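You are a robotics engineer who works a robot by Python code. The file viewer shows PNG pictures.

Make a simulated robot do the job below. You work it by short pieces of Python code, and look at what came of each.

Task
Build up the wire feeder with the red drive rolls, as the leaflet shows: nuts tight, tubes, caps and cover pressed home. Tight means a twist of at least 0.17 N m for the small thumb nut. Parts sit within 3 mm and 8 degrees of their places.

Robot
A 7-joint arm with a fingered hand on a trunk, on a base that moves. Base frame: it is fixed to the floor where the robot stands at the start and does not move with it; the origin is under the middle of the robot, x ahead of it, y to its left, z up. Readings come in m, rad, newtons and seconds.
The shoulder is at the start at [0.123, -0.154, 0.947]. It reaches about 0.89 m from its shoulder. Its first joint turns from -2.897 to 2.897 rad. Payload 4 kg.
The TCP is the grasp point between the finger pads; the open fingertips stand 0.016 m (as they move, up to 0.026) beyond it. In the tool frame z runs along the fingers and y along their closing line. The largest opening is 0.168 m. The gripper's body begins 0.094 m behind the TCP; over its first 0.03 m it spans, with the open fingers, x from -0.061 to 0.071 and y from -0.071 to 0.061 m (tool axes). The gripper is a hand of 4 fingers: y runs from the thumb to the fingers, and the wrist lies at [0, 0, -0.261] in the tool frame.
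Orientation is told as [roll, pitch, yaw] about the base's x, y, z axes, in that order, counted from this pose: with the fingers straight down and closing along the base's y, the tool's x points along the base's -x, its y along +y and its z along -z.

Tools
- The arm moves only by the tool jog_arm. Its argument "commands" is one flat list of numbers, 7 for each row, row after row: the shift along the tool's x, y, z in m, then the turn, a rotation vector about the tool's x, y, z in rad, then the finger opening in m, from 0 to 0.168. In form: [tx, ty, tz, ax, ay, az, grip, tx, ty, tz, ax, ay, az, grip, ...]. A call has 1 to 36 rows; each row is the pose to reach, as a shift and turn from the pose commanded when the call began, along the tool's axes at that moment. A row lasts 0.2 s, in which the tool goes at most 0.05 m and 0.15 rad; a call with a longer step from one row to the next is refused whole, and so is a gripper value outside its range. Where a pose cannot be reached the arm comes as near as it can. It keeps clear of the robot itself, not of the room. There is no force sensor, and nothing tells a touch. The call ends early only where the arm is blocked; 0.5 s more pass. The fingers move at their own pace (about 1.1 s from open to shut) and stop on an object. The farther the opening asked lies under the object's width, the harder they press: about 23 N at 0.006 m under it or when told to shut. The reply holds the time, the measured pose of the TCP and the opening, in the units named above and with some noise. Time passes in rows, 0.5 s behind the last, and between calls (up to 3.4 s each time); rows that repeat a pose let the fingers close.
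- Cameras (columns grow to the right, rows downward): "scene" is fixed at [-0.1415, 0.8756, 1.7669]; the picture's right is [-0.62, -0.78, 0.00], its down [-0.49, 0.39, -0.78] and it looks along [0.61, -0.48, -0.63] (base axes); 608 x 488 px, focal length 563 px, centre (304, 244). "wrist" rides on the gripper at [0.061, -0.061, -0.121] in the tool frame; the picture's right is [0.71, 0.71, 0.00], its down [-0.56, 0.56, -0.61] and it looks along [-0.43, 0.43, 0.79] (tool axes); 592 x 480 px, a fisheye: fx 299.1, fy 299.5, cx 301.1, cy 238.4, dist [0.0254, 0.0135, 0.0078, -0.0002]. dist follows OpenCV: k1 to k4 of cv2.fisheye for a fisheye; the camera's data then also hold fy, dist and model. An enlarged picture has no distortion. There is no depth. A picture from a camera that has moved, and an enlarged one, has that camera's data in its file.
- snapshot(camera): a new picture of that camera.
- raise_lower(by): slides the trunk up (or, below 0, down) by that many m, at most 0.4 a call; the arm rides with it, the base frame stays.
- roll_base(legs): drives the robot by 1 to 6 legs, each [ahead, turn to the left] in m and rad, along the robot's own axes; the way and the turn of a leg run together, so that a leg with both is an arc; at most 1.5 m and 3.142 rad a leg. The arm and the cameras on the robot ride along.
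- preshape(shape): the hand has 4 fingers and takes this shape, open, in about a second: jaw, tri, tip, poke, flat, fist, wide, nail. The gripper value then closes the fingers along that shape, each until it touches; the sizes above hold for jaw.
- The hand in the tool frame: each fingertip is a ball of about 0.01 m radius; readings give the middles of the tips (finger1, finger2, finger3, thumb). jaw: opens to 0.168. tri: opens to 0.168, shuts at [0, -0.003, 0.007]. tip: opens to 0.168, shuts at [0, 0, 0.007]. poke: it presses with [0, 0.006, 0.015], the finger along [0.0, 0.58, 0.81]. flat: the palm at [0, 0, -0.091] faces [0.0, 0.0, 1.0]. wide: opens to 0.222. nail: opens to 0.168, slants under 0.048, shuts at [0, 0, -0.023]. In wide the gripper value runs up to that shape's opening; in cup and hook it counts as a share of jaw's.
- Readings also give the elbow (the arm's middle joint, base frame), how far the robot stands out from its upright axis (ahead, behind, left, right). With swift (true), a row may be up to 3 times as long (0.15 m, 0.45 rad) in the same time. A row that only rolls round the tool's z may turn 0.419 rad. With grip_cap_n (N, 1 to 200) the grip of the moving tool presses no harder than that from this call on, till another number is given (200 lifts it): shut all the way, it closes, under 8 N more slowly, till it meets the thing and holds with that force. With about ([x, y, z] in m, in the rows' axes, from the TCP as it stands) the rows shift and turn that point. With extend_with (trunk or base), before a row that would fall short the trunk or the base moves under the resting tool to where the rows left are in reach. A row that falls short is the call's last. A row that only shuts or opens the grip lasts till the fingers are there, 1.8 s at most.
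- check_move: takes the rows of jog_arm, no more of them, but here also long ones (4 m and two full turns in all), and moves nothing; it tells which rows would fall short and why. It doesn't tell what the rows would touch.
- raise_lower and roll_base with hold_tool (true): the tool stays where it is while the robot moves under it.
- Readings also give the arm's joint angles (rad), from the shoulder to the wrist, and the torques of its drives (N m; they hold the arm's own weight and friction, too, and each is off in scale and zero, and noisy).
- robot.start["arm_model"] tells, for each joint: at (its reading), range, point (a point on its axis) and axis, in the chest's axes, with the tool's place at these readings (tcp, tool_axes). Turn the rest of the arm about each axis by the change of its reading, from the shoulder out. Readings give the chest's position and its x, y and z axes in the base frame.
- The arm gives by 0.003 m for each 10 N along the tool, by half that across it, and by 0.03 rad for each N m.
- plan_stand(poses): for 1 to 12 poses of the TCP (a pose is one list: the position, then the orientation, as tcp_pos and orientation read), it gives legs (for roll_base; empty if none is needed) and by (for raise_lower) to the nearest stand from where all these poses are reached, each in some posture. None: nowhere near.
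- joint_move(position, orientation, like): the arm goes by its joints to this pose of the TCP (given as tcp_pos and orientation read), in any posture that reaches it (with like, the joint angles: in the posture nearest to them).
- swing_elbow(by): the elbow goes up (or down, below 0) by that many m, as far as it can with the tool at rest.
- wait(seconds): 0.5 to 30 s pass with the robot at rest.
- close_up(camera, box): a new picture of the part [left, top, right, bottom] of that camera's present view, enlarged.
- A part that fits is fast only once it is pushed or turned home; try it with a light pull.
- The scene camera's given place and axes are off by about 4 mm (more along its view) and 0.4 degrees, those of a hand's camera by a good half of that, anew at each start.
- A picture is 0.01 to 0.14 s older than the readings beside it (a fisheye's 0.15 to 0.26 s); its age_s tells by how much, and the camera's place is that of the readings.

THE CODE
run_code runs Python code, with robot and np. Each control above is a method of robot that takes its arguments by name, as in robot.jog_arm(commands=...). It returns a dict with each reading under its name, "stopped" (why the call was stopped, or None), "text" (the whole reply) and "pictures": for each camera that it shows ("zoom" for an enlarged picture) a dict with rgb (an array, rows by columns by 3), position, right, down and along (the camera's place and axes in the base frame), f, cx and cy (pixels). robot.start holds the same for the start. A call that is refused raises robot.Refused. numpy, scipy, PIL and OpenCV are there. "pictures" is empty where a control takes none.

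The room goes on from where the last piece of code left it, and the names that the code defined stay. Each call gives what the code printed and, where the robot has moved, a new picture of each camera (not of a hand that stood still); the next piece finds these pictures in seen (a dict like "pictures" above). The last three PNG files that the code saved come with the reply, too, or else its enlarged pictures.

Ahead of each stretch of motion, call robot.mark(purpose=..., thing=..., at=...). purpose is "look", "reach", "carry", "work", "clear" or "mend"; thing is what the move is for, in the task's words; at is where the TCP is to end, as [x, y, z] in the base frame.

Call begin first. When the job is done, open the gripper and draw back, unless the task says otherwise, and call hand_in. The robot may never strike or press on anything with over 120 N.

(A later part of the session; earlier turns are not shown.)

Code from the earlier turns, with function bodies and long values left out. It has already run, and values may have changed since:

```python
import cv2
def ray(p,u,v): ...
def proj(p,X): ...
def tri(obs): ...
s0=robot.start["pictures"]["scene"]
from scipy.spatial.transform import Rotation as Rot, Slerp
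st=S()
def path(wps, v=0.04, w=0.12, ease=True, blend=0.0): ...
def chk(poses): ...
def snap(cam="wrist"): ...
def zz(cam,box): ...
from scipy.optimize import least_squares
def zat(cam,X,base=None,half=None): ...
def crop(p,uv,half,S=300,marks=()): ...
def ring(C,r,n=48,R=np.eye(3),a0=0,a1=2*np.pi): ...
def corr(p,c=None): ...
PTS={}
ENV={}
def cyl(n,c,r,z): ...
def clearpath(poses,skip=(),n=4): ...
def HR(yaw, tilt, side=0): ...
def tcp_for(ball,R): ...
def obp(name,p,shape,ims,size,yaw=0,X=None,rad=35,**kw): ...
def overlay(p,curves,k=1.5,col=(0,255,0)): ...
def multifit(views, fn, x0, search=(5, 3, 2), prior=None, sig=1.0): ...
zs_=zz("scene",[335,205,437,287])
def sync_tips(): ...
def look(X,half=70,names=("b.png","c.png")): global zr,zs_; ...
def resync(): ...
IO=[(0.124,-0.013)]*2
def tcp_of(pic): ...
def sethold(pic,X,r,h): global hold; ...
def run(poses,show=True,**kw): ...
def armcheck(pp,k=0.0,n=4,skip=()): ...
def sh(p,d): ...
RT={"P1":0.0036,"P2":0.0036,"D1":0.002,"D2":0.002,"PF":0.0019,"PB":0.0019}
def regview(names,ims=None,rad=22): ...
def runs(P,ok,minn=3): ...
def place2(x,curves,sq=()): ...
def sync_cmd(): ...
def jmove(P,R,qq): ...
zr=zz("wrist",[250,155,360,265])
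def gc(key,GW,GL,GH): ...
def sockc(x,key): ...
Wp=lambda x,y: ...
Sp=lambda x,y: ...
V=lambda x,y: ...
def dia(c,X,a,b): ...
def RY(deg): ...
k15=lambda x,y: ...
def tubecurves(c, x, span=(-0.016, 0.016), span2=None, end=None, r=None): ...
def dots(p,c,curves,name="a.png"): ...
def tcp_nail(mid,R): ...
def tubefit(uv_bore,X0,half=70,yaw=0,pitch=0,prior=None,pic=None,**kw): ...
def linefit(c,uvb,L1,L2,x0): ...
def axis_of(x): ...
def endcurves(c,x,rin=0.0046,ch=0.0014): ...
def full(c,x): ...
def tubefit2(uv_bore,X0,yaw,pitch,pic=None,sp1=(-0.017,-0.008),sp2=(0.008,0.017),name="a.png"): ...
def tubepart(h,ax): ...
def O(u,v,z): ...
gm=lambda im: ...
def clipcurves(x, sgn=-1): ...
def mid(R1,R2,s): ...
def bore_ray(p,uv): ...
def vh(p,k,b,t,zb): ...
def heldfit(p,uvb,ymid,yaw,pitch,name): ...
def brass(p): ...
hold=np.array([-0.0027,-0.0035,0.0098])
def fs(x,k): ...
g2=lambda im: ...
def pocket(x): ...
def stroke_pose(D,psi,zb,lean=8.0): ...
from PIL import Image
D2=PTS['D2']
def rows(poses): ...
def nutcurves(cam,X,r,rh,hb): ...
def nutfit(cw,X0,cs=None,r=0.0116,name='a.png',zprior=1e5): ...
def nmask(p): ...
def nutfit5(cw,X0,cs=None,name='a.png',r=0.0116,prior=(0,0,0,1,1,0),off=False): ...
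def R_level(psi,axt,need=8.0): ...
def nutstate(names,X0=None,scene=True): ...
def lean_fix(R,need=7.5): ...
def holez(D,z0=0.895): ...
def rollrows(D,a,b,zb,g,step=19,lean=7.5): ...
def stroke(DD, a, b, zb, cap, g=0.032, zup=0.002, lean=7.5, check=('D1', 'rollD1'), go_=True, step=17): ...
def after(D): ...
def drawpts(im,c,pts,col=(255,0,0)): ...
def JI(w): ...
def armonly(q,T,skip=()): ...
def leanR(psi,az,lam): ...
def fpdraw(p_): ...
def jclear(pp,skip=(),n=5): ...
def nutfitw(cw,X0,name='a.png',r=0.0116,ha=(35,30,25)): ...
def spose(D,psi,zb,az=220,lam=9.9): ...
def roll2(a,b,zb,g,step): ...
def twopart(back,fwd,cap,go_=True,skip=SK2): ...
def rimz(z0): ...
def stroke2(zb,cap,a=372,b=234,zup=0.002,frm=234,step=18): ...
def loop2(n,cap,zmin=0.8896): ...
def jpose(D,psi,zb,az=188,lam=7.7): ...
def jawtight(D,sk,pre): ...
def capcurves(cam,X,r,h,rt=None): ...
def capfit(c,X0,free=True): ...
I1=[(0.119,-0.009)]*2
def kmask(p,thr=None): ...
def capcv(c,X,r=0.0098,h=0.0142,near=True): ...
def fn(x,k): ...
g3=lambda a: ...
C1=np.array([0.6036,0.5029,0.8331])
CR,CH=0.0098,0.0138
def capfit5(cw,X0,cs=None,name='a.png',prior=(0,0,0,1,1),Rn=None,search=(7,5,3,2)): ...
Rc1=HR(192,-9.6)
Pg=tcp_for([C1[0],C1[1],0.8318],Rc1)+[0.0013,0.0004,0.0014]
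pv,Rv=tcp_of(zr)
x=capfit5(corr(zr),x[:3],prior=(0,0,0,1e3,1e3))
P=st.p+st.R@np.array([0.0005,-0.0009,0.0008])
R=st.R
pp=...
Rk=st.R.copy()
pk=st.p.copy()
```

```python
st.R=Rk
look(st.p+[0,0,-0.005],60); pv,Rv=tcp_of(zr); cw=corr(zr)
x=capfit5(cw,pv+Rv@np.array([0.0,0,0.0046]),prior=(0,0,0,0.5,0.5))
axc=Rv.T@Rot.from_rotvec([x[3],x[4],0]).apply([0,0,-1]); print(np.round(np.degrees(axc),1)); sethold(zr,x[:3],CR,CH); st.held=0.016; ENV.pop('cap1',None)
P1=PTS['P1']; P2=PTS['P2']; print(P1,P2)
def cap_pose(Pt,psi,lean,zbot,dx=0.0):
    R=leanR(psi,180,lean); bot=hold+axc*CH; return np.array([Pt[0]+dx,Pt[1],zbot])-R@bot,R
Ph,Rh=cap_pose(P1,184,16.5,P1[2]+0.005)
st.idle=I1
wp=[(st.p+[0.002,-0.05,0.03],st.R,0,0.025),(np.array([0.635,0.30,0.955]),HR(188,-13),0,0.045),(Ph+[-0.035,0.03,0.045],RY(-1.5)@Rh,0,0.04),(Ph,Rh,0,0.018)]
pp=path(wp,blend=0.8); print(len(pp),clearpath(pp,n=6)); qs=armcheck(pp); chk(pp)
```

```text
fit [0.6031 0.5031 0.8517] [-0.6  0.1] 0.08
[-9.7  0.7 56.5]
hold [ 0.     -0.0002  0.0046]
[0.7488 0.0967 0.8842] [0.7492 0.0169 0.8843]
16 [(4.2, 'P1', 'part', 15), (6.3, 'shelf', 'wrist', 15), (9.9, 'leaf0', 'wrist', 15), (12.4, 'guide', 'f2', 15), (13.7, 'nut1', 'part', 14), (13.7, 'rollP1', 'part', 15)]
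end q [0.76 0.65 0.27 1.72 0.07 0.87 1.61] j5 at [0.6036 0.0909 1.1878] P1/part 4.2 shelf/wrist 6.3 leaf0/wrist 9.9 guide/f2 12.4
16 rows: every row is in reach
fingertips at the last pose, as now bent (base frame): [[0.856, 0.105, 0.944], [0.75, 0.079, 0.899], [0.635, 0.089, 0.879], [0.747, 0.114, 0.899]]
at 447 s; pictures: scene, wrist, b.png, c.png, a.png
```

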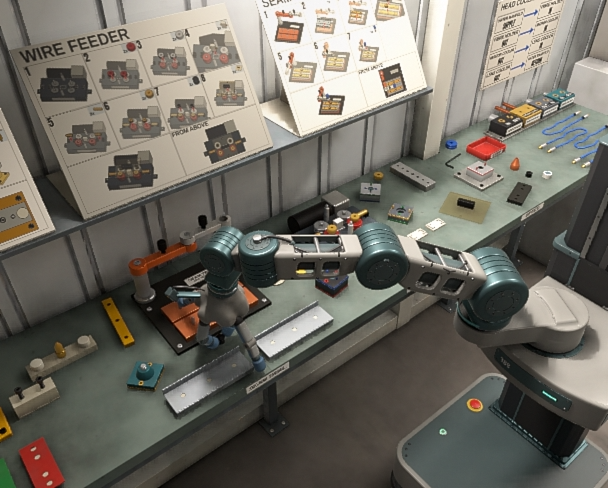

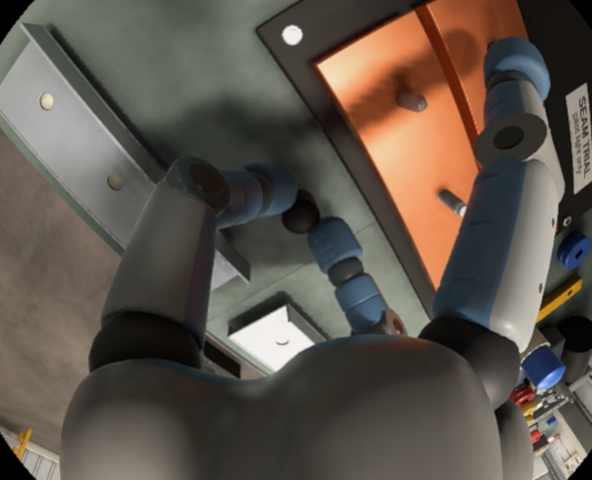

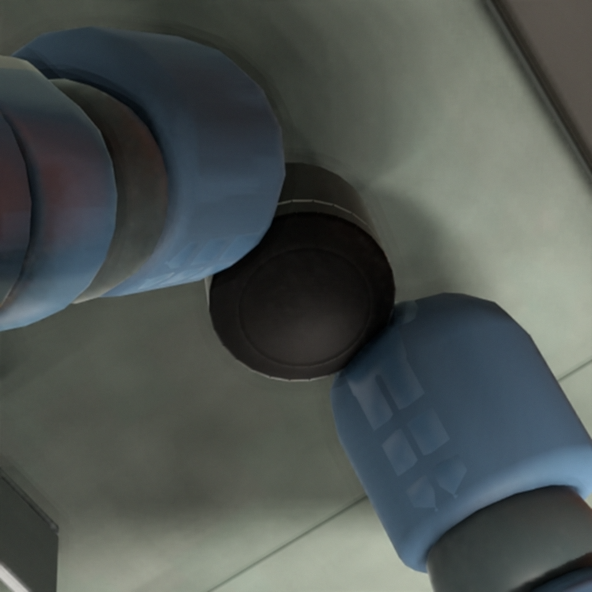

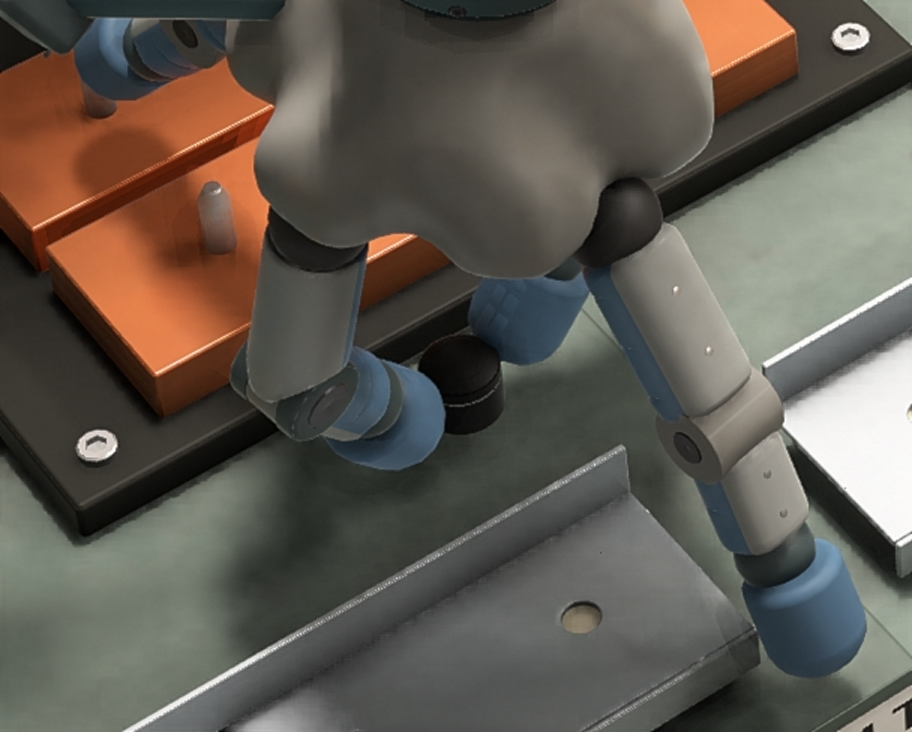

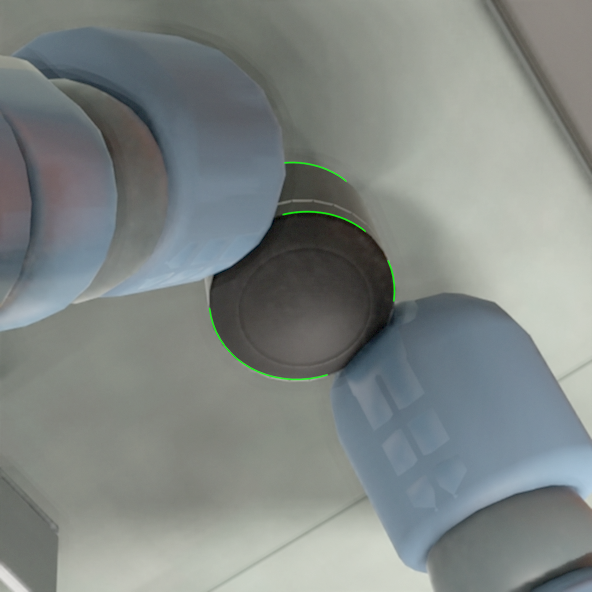

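```python
robot.mark(purpose="carry",thing="black cap",at=[float(x) for x in cap_pose(P1,184,16,0.876)[0]])
r=run(pp,grip_cap_n=3); sync_tips(); look([P1[0],P1[1],0.893],70)
if 'out of reach' in r['text']: print(r['text'])
PTS['N2']=np.array([D2[0],D2[1],0.89186]); RT['N2']=0.0033
```

```text
stopped None | tcp [0.7471 0.0961 0.905 ] rpy [0.021, 0.288, -3.065] w 0.0151 | err mm [ 1.3 -0.8 -2.4] rot [-0.    -0.001  0.004]
  q [0.979, 0.328, 0.211, 1.805, 0.113, 0.843, 1.669] tau [0.46, -0.05, -11.28, -7.41, 0.05, -0.61, -0.02] elbow [0.4052, 0.0329, 1.2431] chest [0.182, -0.1425, 0.9972]
  tips [[0.1113, -0.0001, -0.0029], [0.0007, 0.0173, 0.007], [-0.1109, 0.0006, -0.0032], [0.0002, -0.0174, 0.0066]]
at 451 s; pictures: scene, wrist, b.png, c.png
```

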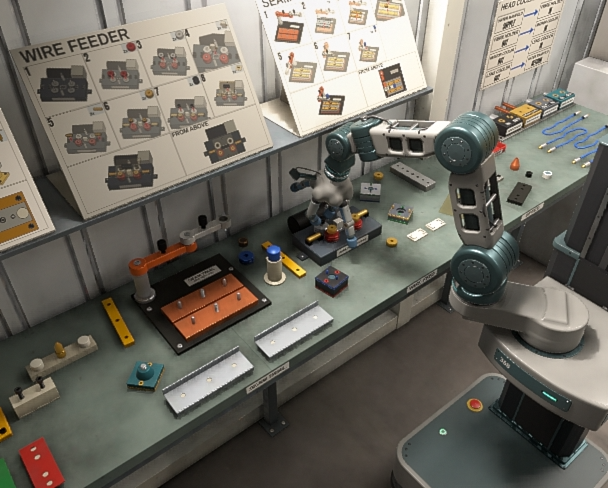

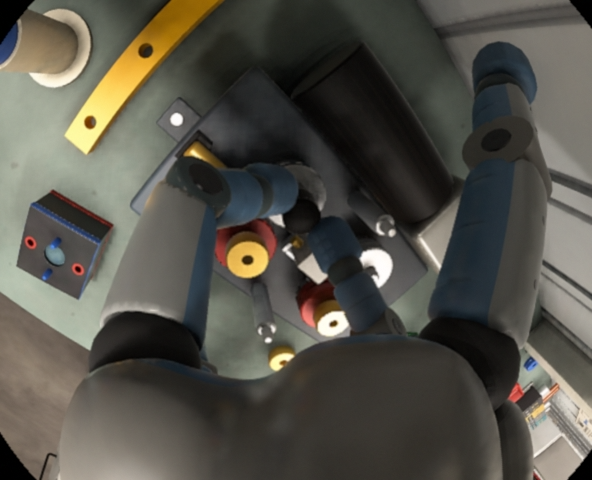

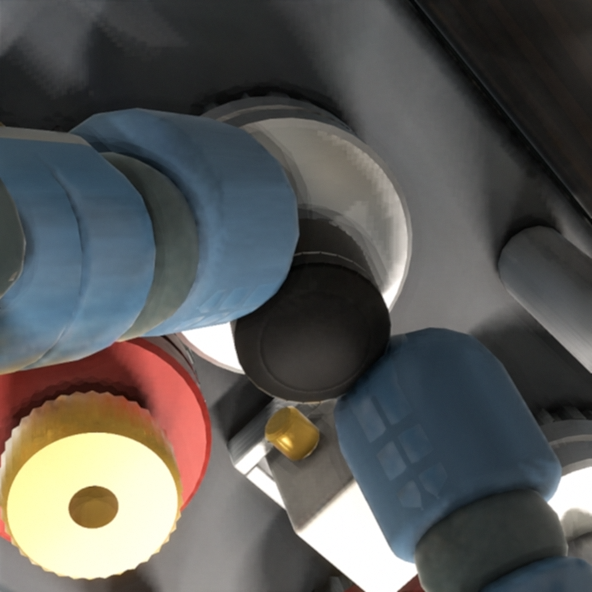

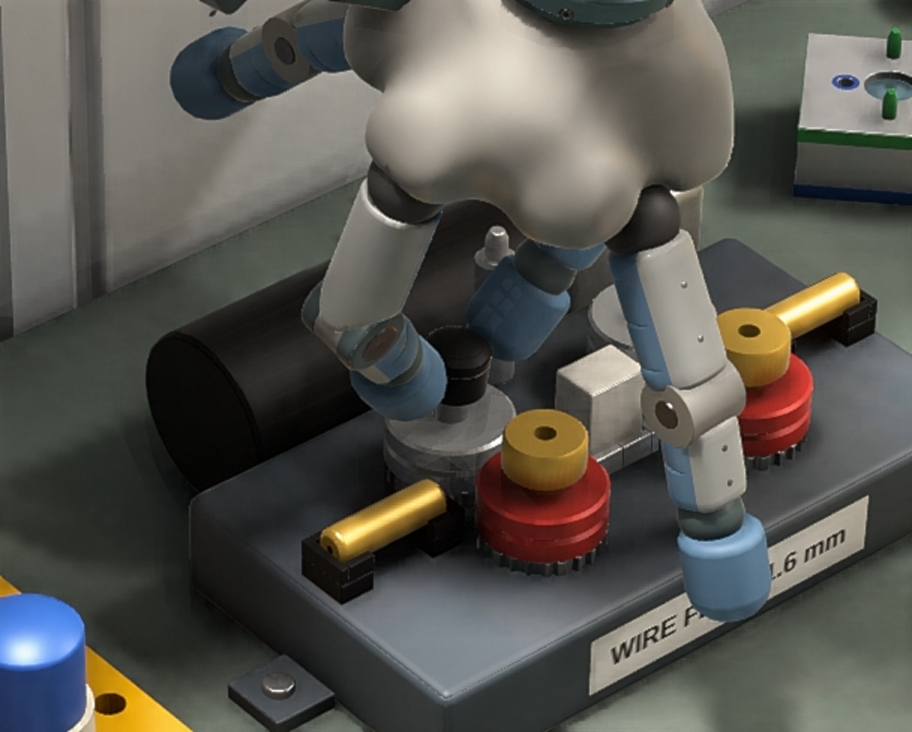

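```python
def capstate(names,X0=None,scene=False,prior=(0,0,0,0.5,0.5)):
    ims=[]; d=regview(names,ims); cw=sh(zr,d); pv,Rv=tcp_of(zr)
    a=-(Rv@axc); x0=np.r_[pv+Rv@hold+d,-a[1],a[0]] if X0 is None else np.array(X0)
    x=capfit5(cw,x0,corr(zs_) if scene else None,prior=prior,search=(5,3,2))
    bot=x[:3]+Rot.from_rotvec([x[3],x[4],0]).apply([0,0,-CH]); print('bottom',np.round(bot,4),'in hand',np.round(Rv.T@(x[:3]-d-pv),4),'dv reg',np.round(st.p-pv-d,4),'rigid bottom',np.round(pv+d+Rv@(hold+axc*CH),4))
    return x,d
x,d=capstate(['N1','N2','PF','PB']); print(P1)
zw=zz('scene',[305,100,395,172]); Image.fromarray(cv2.resize(zw['rgb'],None,fx=1.5,fy=1.5,interpolation=cv2.INTER_CUBIC)).save('b.png')
cs=corr(zs_); cu=place2(x,[ring([0,0,0],CR,40),ring([0,0,-CH],CR,40)])+[ring([P1[0],P1[1],0.8745],0.005,30)]
Image.fromarray(g3(crop(cs,proj(cs,x[:3]-[0,0,0.01])[0],60,600,[(proj(cs,c),(0,255,0)) for c in cu]))).save('c.png')
```

```text
shift mm [-1.05  2.35  2.09] res px [1.3, 0.5, 1.6, 1.1]
fit [0.7473 0.0979 0.902 ] [ 1.2 -6.4] 0.11
bottom [0.7488 0.0981 0.8882] in hand [ 0.0004 -0.0001  0.0042] dv reg [ 0.0001 -0.0008  0.0015] rigid bottom [0.7487 0.0975 0.8877]
[0.7488 0.0967 0.8842]
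at 451 s; pictures: a.png, b.png, c.png
```

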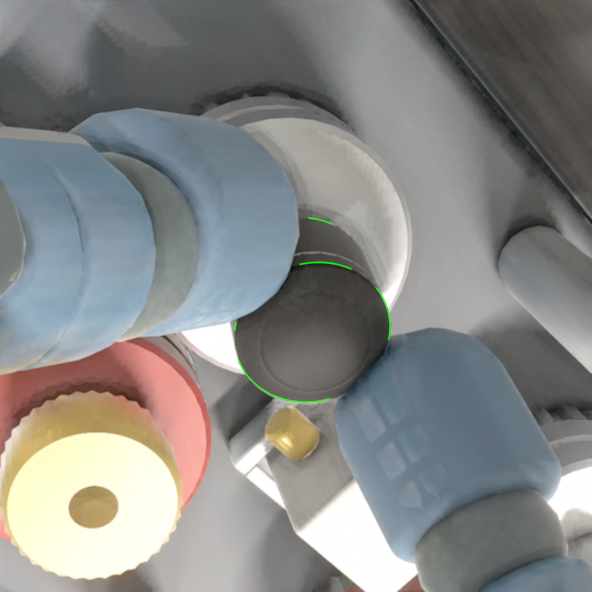

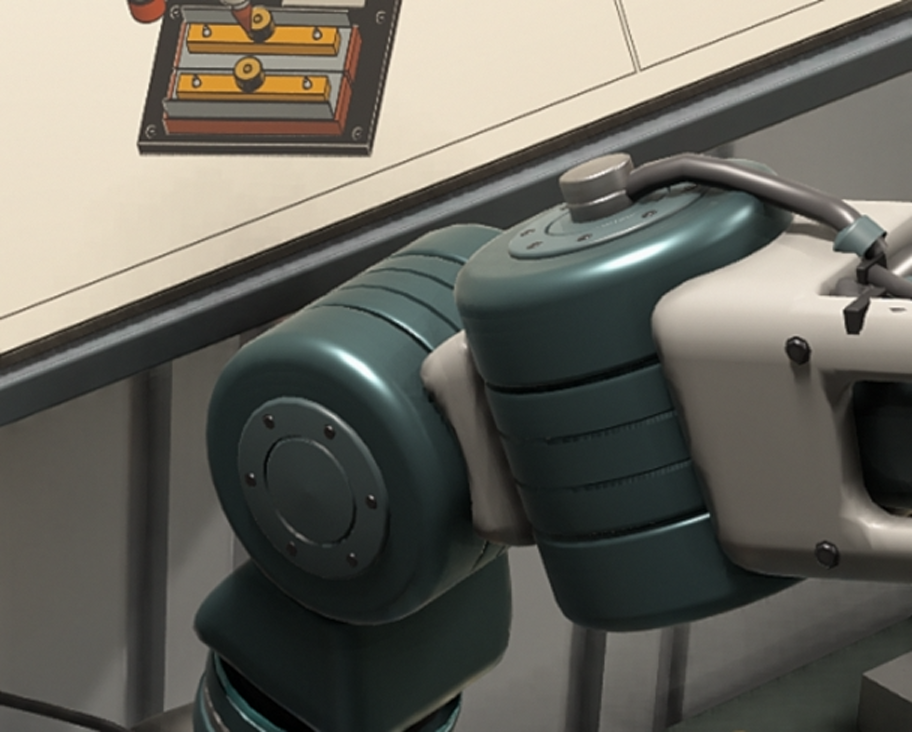

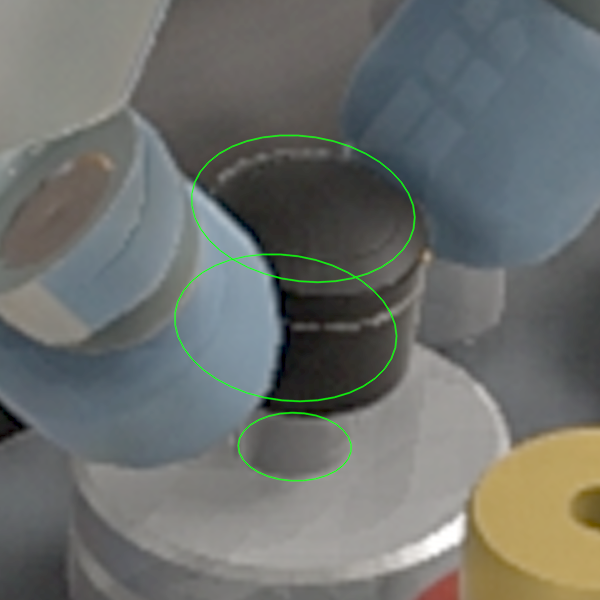

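```python
def scenecap(cs,x0,name='c.png'):
    az=np.arctan2(*(cs['position']-x0[:3])[[1,0]]); m=kmask(cs)
    def cur(x):
        out=[]
        for rr,dz,a0,a1 in [(CR,0,110,250),(CR,-CH,-75,80),(CR+0.0002,-0.0036,-60,70)]:
            P=ring([0,0,dz],rr,36,a0=az+np.radians(a0),a1=az+np.radians(a1)); ok=np.ones(len(P),bool)
            for k in (0.85,1.0,1.15):
                uv=np.round(proj(cs,place2(x,[P*[k,k,1]])[0])).astype(int); ok&=m[uv[:,1],uv[:,0]]
            out+=runs(P,ok)
        t=np.array([-np.sin(az),np.cos(az),0]); out.append(np.linspace(t*CR-[0,0,0.005],t*CR-[0,0,CH-0.002],8))
        return out
    x=np.array(x0)
    for it in range(2):
        CU=[c for c in cur(x) if abs(c[0,2]+0.0036)>1e-6]
        x,e=multifit([(cs,0,1)],lambda x,k:place2(x,CU),x,search=(5,3,2) if it==0 else (2,),prior=[0,0,1e5,1e3,1e3,10],sig=0.8)
    Image.fromarray(g3(crop(cs,proj(cs,x[:3]-[0,0,0.01])[0],50,600,[(proj(cs,c),(0,255,0)) for c in place2(x,CU)]))).save(name); return x,e
x0=x.copy(); x0[:3]+=[-0.0009,-0.0011,-0.0015]
xs,e=scenecap(cs,x0); print(np.round(xs,4),e)
cw=sh(zr,d); print(tri([(cw,*proj(cw,x[:3])[0]),(cs,*proj(cs,xs[:3])[0])]))
def joint(names,xw_unshifted,xs,cs):
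    import io,contextlib
    wc=corr(snap()); L=[]
    for n in names:
        p=zat("wrist",PTS[n],wc)
        with contextlib.redirect_stdout(io.StringIO()): uv=obp(n,p,"ring",[],RT[n],rad=30,add=False)
        L.append((corr(p),PTS[n],uv))
    us=proj(cs,xs[:3])[0]; o,dr=ray(cs,*us)
    def f(v):
        d=v; r=[]
        for c,X,uv in L:
            o_,d_=ray(c,*uv); w=X-(o_+d); r+=list((w-d_*(w@d_))/0.0004)
        w=xw_unshifted+d-o; r+=list((w-dr*(w@dr))/0.0004); r+=list(d/0.003)
        return np.array(r)
    so=least_squares(f,np.zeros(3)); print('joint d',np.round(so.x*1e3,2),'res',np.round(so.fun*0.4,1)); return so.x
dj=joint(['N1','N2','PF','PB'],x[:3]-d,xs,cs); top=x[:3]-d+dj; print('top',top,'bottom',top+Rot.from_rotvec([x[3],x[4],0]).apply([0,0,-CH]))
```

```text
[ 0.7461  0.0975  0.9005  0.0206 -0.1125  0.    ] 0.4382088490537295
(array([0.747 , 0.0967, 0.8996]), [0.0, 0.0])
joint d [-1.51  1.43  0.72] res [-0.2  0.2 -0.  -0.  -0.2  0.2 -0.2 -0.   0.1  0.7 -0.1  0.2  0.3 -0.2  0.5 -0.2  0.2  0.1]
top [0.7468 0.0969 0.9006] bottom [0.7484 0.0972 0.8869]
at 451 s; pictures: c.png
```

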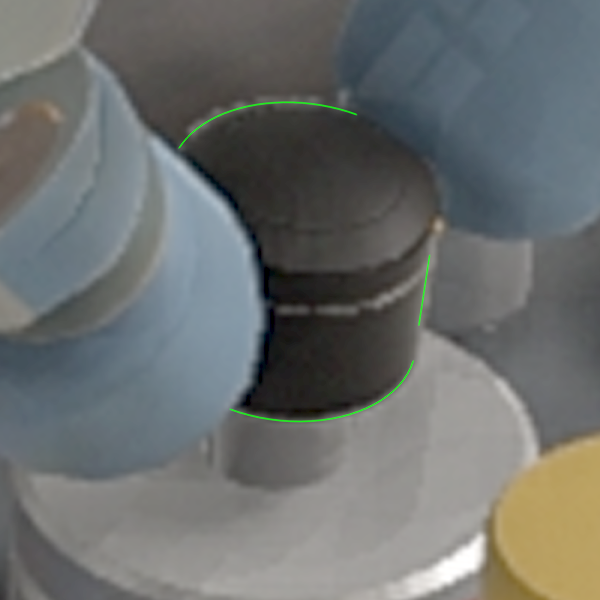

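```python
B=st.p+st.R@(hold+axc*CH); dR=RY(0.8); R=dR@st.R; P=B+dR@(st.p-B)+[0.0003,-0.0005,0]
pp=[(P+[dx,0,-dz],R,0) for dz,dx in ((0.001,0),(0.0025,0),(0.004,0),(0.0055,0.0002),(0.007,0.0004))]
print(clearpath(pp,skip=('P1',)))
r=run(pp); sync_tips(); look([P1[0],P1[1],0.889],70)
x,d=capstate(['N1','N2','PF','PB'])
```

```text
[(2.2, 'shelf', 'wrist', 0), (6.0, 'leaf0', 'wrist', 0), (6.8, 'rollP1', 'part', 4), (7.4, 'guide', 'f2', 4)]
stopped None | tcp [0.7477 0.0967 0.8979] rpy [0.016, 0.272, -3.069] w 0.0145 | err mm [ 0.9  0.3 -2.5] rot [0.003 0.002 0.001]
  q [0.984, 0.33, 0.232, 1.798, 0.098, 0.848, 1.674] tau [0.68, -0.24, -10.99, -7.42, 0.06, -0.58, 0.01] elbow [0.4101, 0.0326, 1.2439] chest [0.182, -0.1425, 0.9972]
  tips [[0.1113, -0.0001, -0.0029], [0.0007, 0.0173, 0.007], [-0.1109, 0.0006, -0.0032], [0.0002, -0.0174, 0.0066]]
shift mm [-1.21  0.67  1.2 ] res px [1.6, 0.9, 0.7, 1.2]
fit [0.7485 0.0976 0.8949] [-1.  -4.3] 0.11
bottom [0.7495 0.0974 0.8812] in hand [ 0.0005 -0.0008  0.0039] dv reg [-0.0003 -0.0004  0.0019] rigid bottom [0.7497 0.0966 0.8803]
at 452 s; pictures: scene, wrist, b.png, c.png, a.png
```

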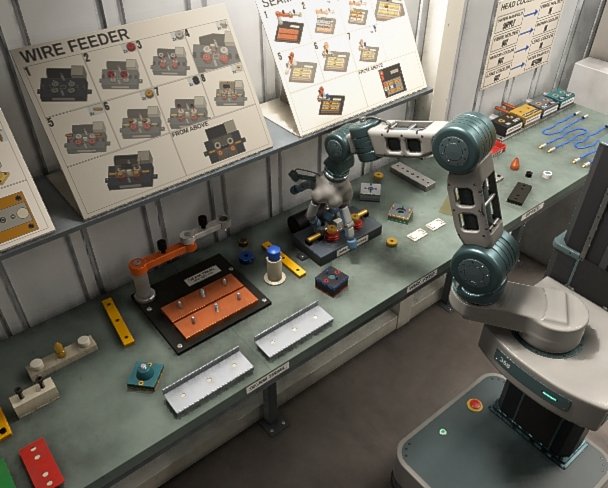

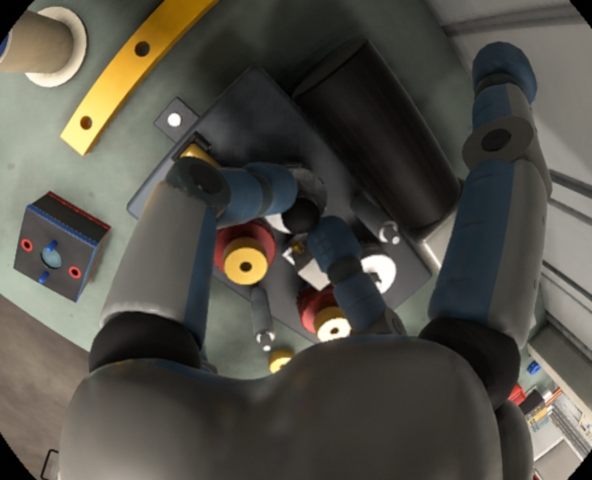

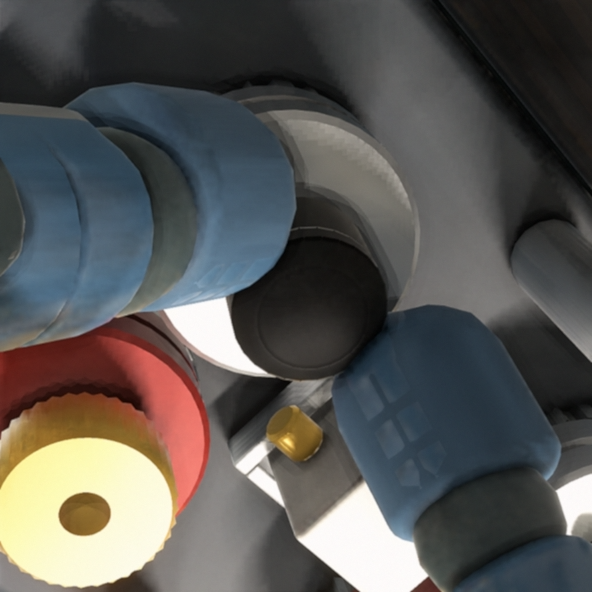

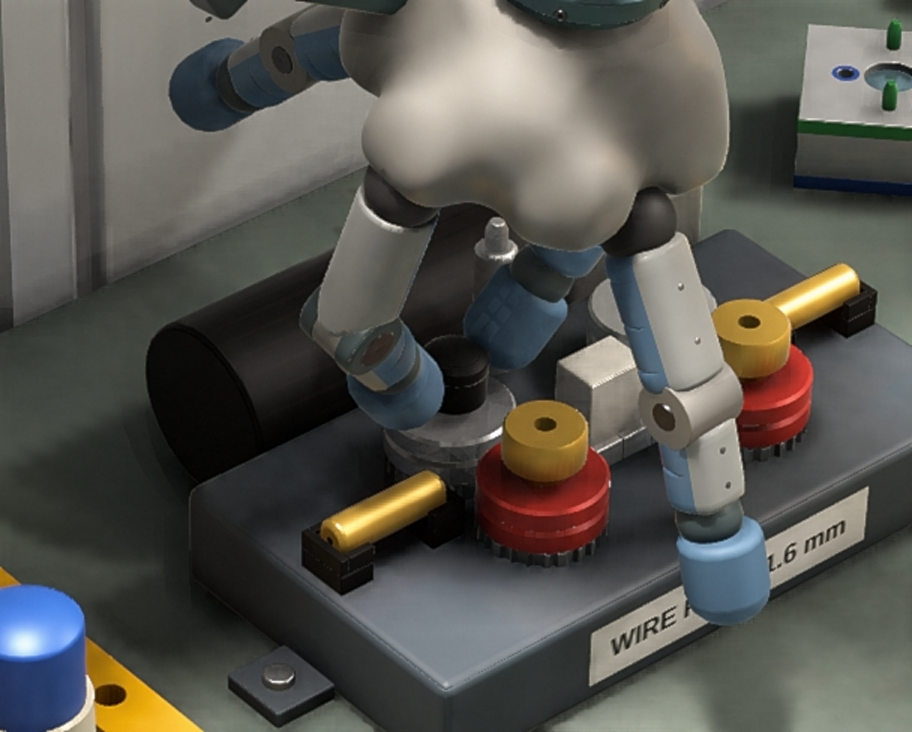

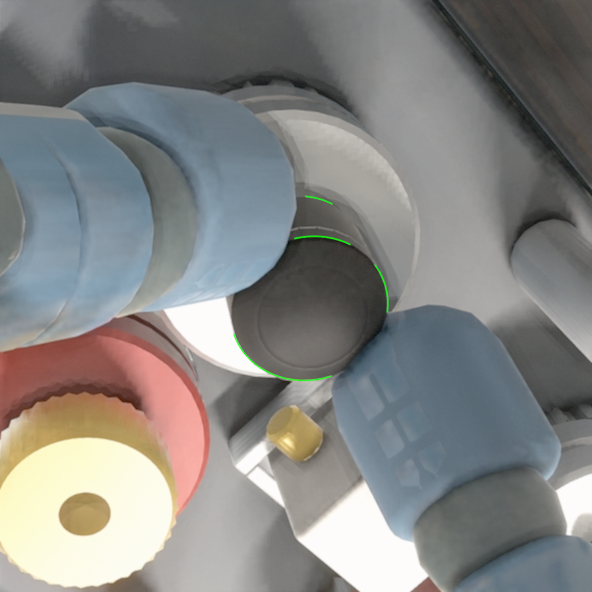

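```python
P=st.p.copy(); R=st.R
pp=[(P+[0.0002*i/3,0,-dz],R,0) for i,dz in enumerate((0.0015,0.003,0.0045,0.0055))]
print(clearpath(pp,skip=('P1',)))
r=run(pp,grip_cap_n=6); sync_tips(); look([P1[0],P1[1],0.885],70)
x,d=capstate(['N1','N2','PF','PB'])
```

```text
[(1.3, 'rollP1', 'part', 3), (2.3, 'shelf', 'wrist', 0), (4.4, 'guide', 'f2', 3), (7.6, 'leaf0', 'wrist', 0)]
stopped None | tcp [0.7474 0.0977 0.895 ] rpy [0.016, 0.272, -3.069] w 0.0159 | err mm [0.4 1.3 0.1] rot [0.003 0.002 0.001]
  q [0.984, 0.332, 0.239, 1.803, 0.096, 0.834, 1.676] tau [0.57, -0.15, -10.39, -6.63, 0.0, -0.13, -0.01] elbow [0.4151, 0.0337, 1.2449] chest [0.1819, -0.1425, 0.9973]
  tips [[0.0989, 0.0002, 0.0051], [-0.0001, 0.0171, 0.0058], [-0.0992, 0.0002, 0.0043], [0.0002, -0.0174, 0.0066]]
shift mm [-1.27  0.63  0.12] res px [0.7, 1.4, 2.2, 1.7]
fit [0.7488 0.0984 0.8925] [-2.  -4.2] 0.17
bottom [0.7498 0.0979 0.8787] in hand [ 0.0009 -0.0017  0.0022] dv reg [-0.0005 -0.0003  0.0005] rigid bottom [0.75   0.0965 0.8762]
at 453 s; pictures: scene, wrist, b.png, c.png, a.png
```

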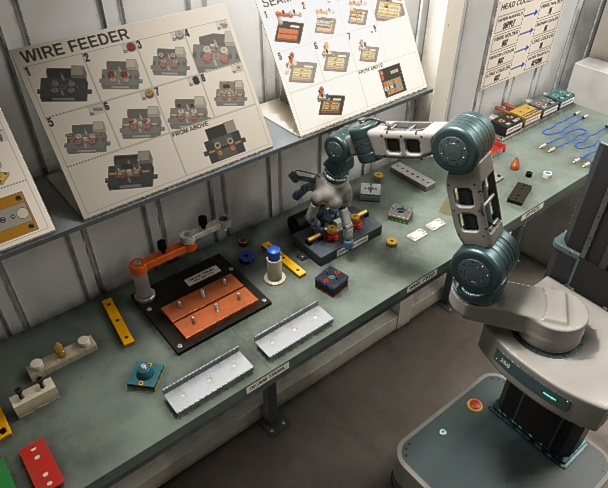

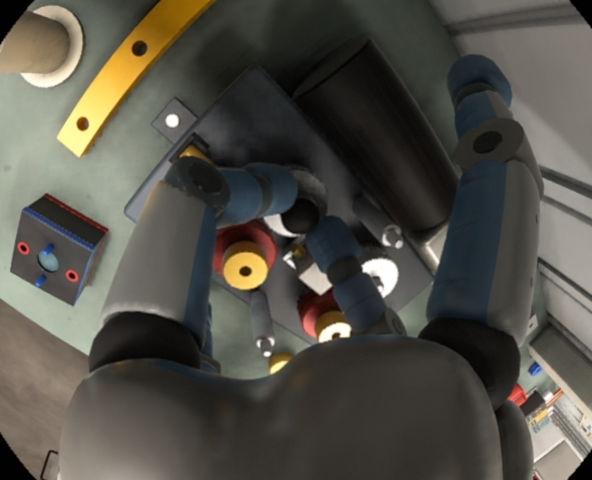

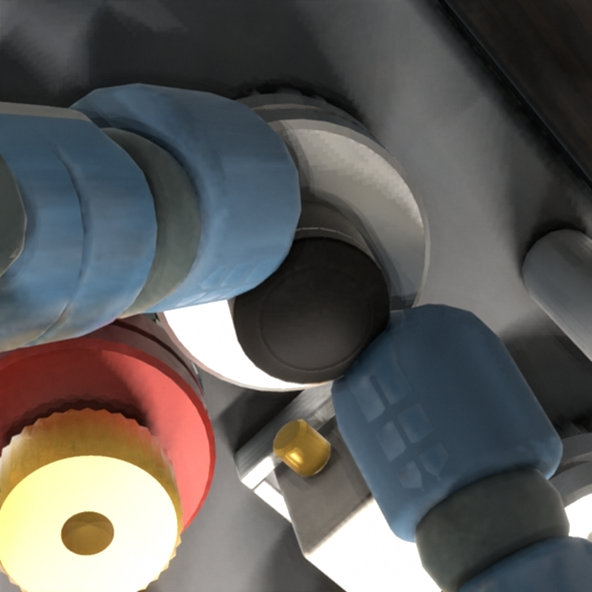

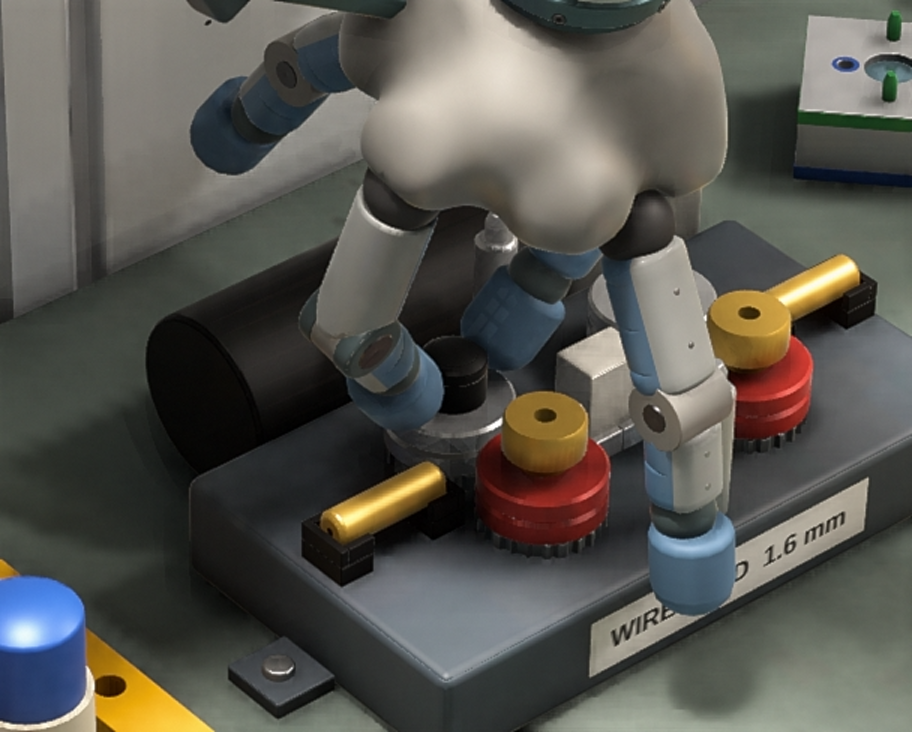

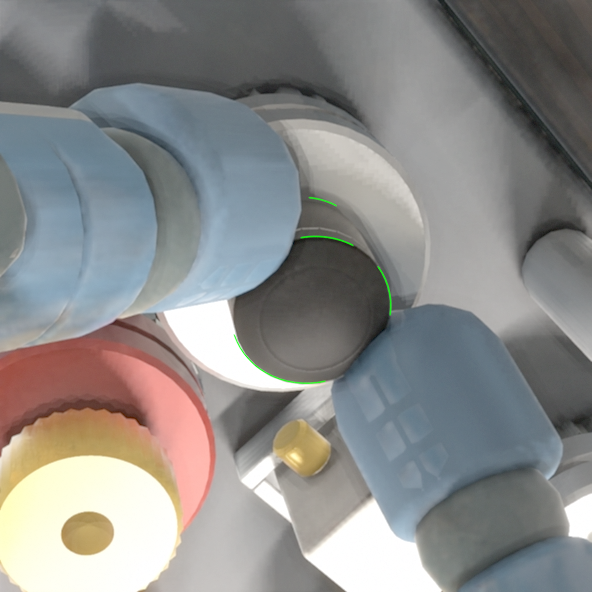

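```python
def presspose(Pt,zb,psi=184,lean=16.8,dx=0.0,dy=0.0):
    R=leanR(psi,180,lean); return tcp_for([Pt[0]+dx,Pt[1]+dy,zb],R),R
st.part=None; st.held=0; cyl('cap1',P1[:2],CR,(0.876,0.891))
def cappress(Pt,psi,sk,dx0=-0.0006,dy0=0.0,over=0.0105):
    pa,Ra=presspose(Pt,0.906,psi,dx=dx0,dy=dy0)
    up=[(st.p+[0,0,0.0005],st.R,0.026),(st.p*0.7+pa*0.3,mid(st.R,Ra,0.5),0.026),(st.p*0.25+pa*0.75,Ra,0.026),(pa,Ra,0.024),(pa,Ra,0.0)]
    zc=0.8885+0.0105+0.001
    dn=[presspose(Pt,z,psi,dx=dx0+0.12*max(0,zc-z),dy=dy0)+(0.0,) for z in (0.903,0.8995,0.896,0.893,zc-over,zc-over)]
    st.idle=IO; print(clearpath(up[:-1],skip=sk)); return up+dn
pp=cappress(P1,184,('P1','rollP1'))
robot.mark(purpose="work",thing="black cap",at=[float(v) for v in pp[-1][0]])
r=run(pp,grip_cap_n=18); sync_tips(); look([P1[0],P1[1],0.885],70)
```

```text
[(2.7, 'cap1', 'thumb', 0), (3.0, 'shelf', 'wrist', 0), (3.6, 'guide', 'f2', 0), (9.2, 'leaf0', 'wrist', 0)]
stopped None | tcp [0.7461 0.0962 0.9085] rpy [0.012, 0.3, -3.068] w 0.0 | err mm [-1.3 -0.5 12.3] rot [ 0.009 -0.007  0.003]
  q [0.976, 0.34, 0.202, 1.812, 0.099, 0.833, 1.672] tau [1.16, -0.39, 1.31, 0.67, -0.17, 0.38, 0.0] elbow [0.4065, 0.0311, 1.2482] chest [0.1792, -0.1429, 0.9981]
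  tips [[0.117, -0.0004, -0.0065], [0.0002, 0.0071, 0.0054], [-0.1167, -0.0003, -0.006], [-0.0005, -0.0066, 0.0063]]
at 457 s; pictures: scene, wrist, b.png, c.png
```

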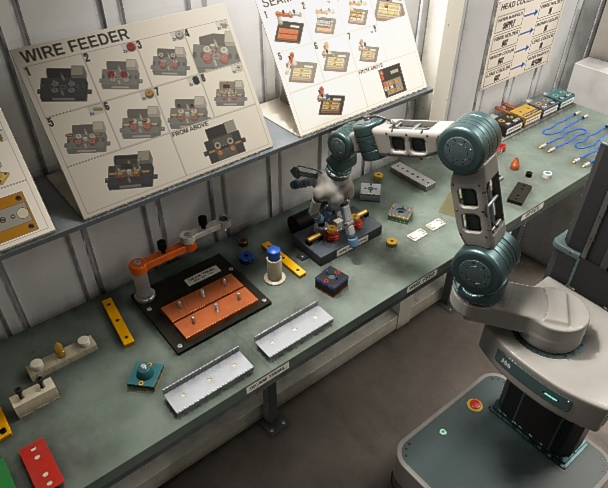

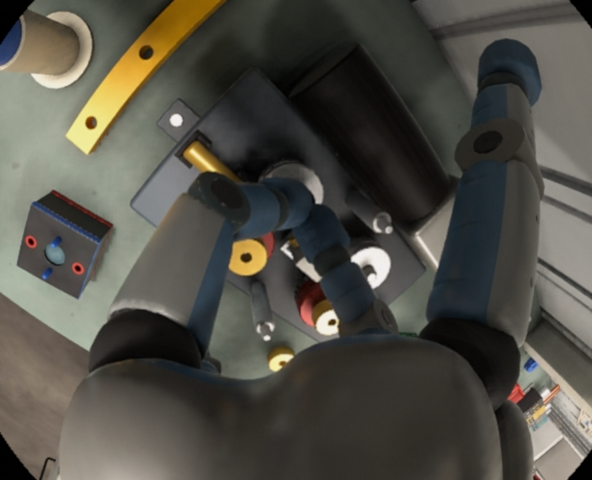

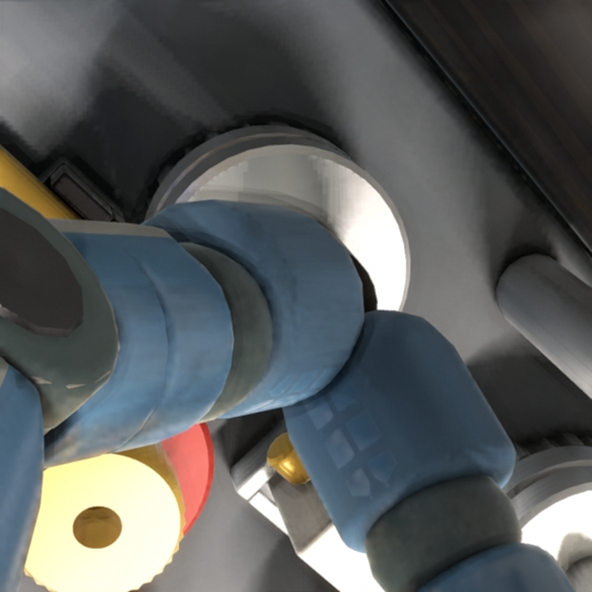

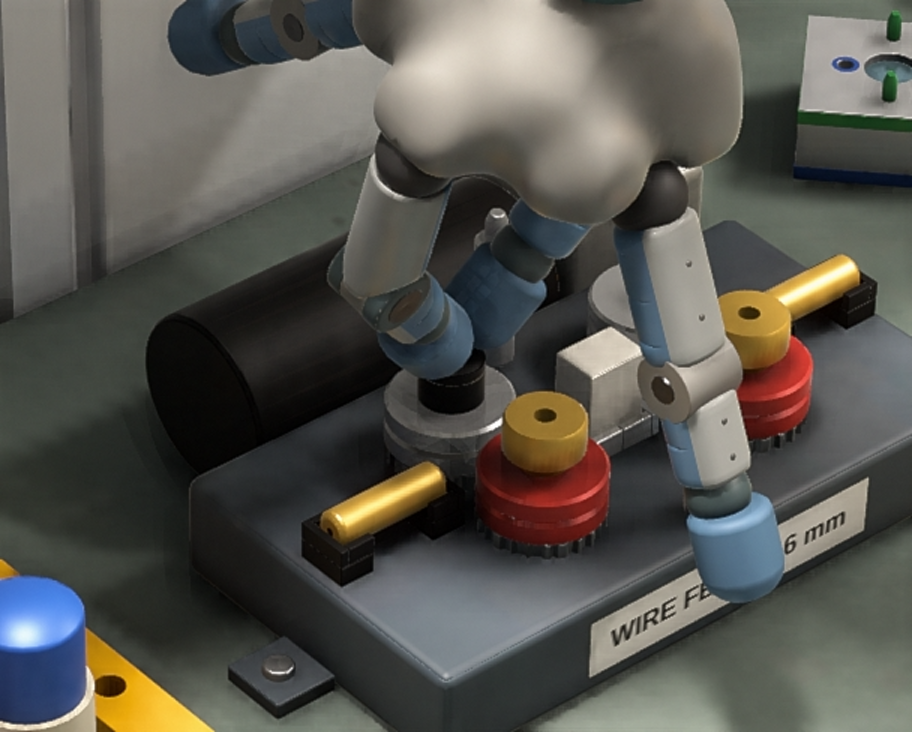

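```python
def capz(Pt,z0=0.8765,name='a.png'):
    zs=[zat('scene',[Pt[0],Pt[1],0.882],corr(s0)) for i in range(4)]; cs=corr(dict(zs[0],rgb=np.mean([z['rgb'].astype(float) for z in zs],0).astype(np.uint8)))
    az=np.arctan2(*(cs['position']-Pt)[[1,0]])
    cur=[ring([0,0,0],CR,30,a0=az-np.radians(65),a1=az+np.radians(75))]
    x,e=multifit([(cs,0,1)],lambda x,k:[q+[Pt[0]+x[1]*-np.sin(az),Pt[1]+x[1]*np.cos(az),x[0]] for q in cur],[z0,0],search=(5,3,2),sig=0.8)
    cu=[q+[Pt[0]+x[1]*-np.sin(az),Pt[1]+x[1]*np.cos(az),x[0]] for q in cur]
    c2=[ring([0,0,0],0.0186,40,a0=az-np.radians(70),a1=az+np.radians(20))]
    x2,e2=multifit([(cs,0,1)],lambda x,k:[q+[Pt[0],Pt[1],x[0]] for q in c2],[0.874],search=(3,2),sig=0.8)
    print('cap bottom z %.5f side %.5f e %.2f | roll top %.5f'%(x[0],x[1],e,x2[0]))
    Image.fromarray(np.hstack([g3(crop(cs,proj(cs,[Pt[0],Pt[1],0.88])[0],60,600,[(proj(cs,c),(0,255,0)) for c in cu+[c2[0]+[Pt[0],Pt[1],x2[0]]]])),g3(crop(cs,proj(cs,[Pt[0],Pt[1],0.88])[0],60,600,[]))])).save(name); return x
capz(P1)
a=zz('scene',[105,148,160,192]); Image.fromarray(cv2.resize(a['rgb'],None,fx=2,fy=2,interpolation=cv2.INTER_CUBIC)).save('b.png')
```

```text
cap bottom z 0.87541 side -0.00021 e 0.06 | roll top 0.87327
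at 457 s; pictures: a.png, b.png
```

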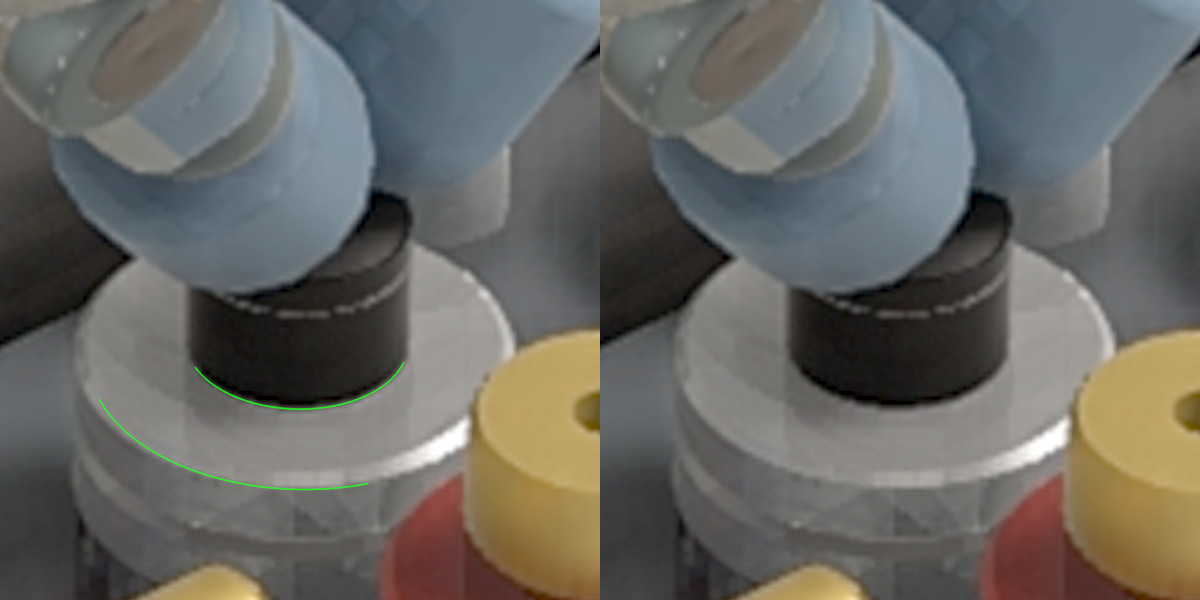

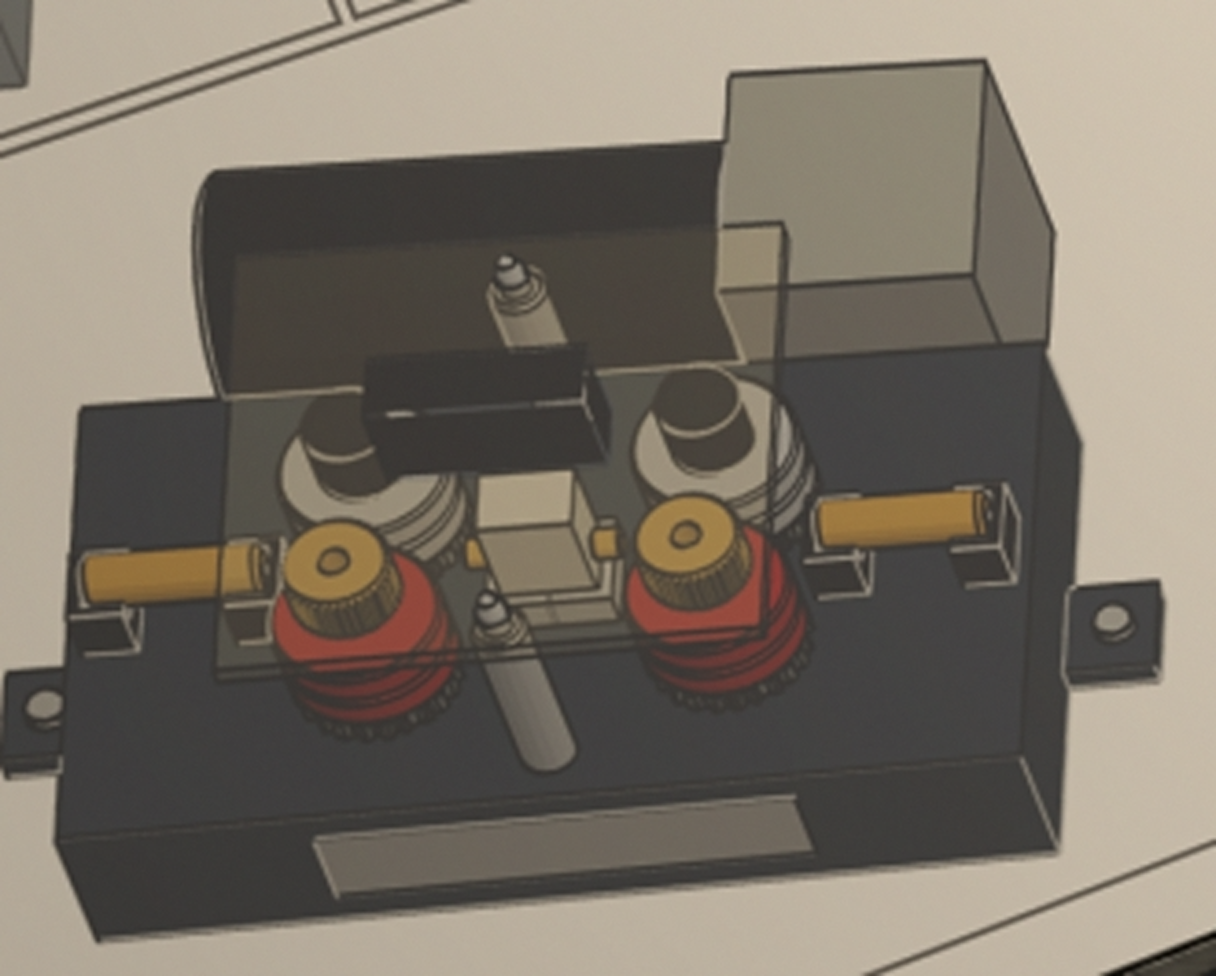

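```python
P=st.p.copy(); R=st.R
pp=[(P+[0.12*dz,0,-dz],R,0.0) for dz in (0.002,0.004,0.006)]
r=run(pp,grip_cap_n=200); sync_tips(); capz(P1)
```

```text
stopped None | tcp [0.7461 0.0965 0.9082] rpy [0.012, 0.305, -3.067] w 0.0 | err mm [-2.  -0.2 18. ] rot [ 0.01  -0.012  0.004]
  q [0.974, 0.34, 0.206, 1.813, 0.099, 0.826, 1.674] tau [1.0, 0.12, 8.02, 5.01, -0.26, 0.21, 0.06] elbow [0.4039, 0.0308, 1.2494] chest [0.1782, -0.144, 0.9973]
  tips [[0.1194, -0.0001, -0.0085], [0.0002, 0.0071, 0.0054], [-0.1194, -0.0003, -0.0071], [-0.0005, -0.0066, 0.0063]]
cap bottom z 0.87541 side -0.00023 e 0.05 | roll top 0.87328
at 458 s; pictures: scene, wrist, a.png
```

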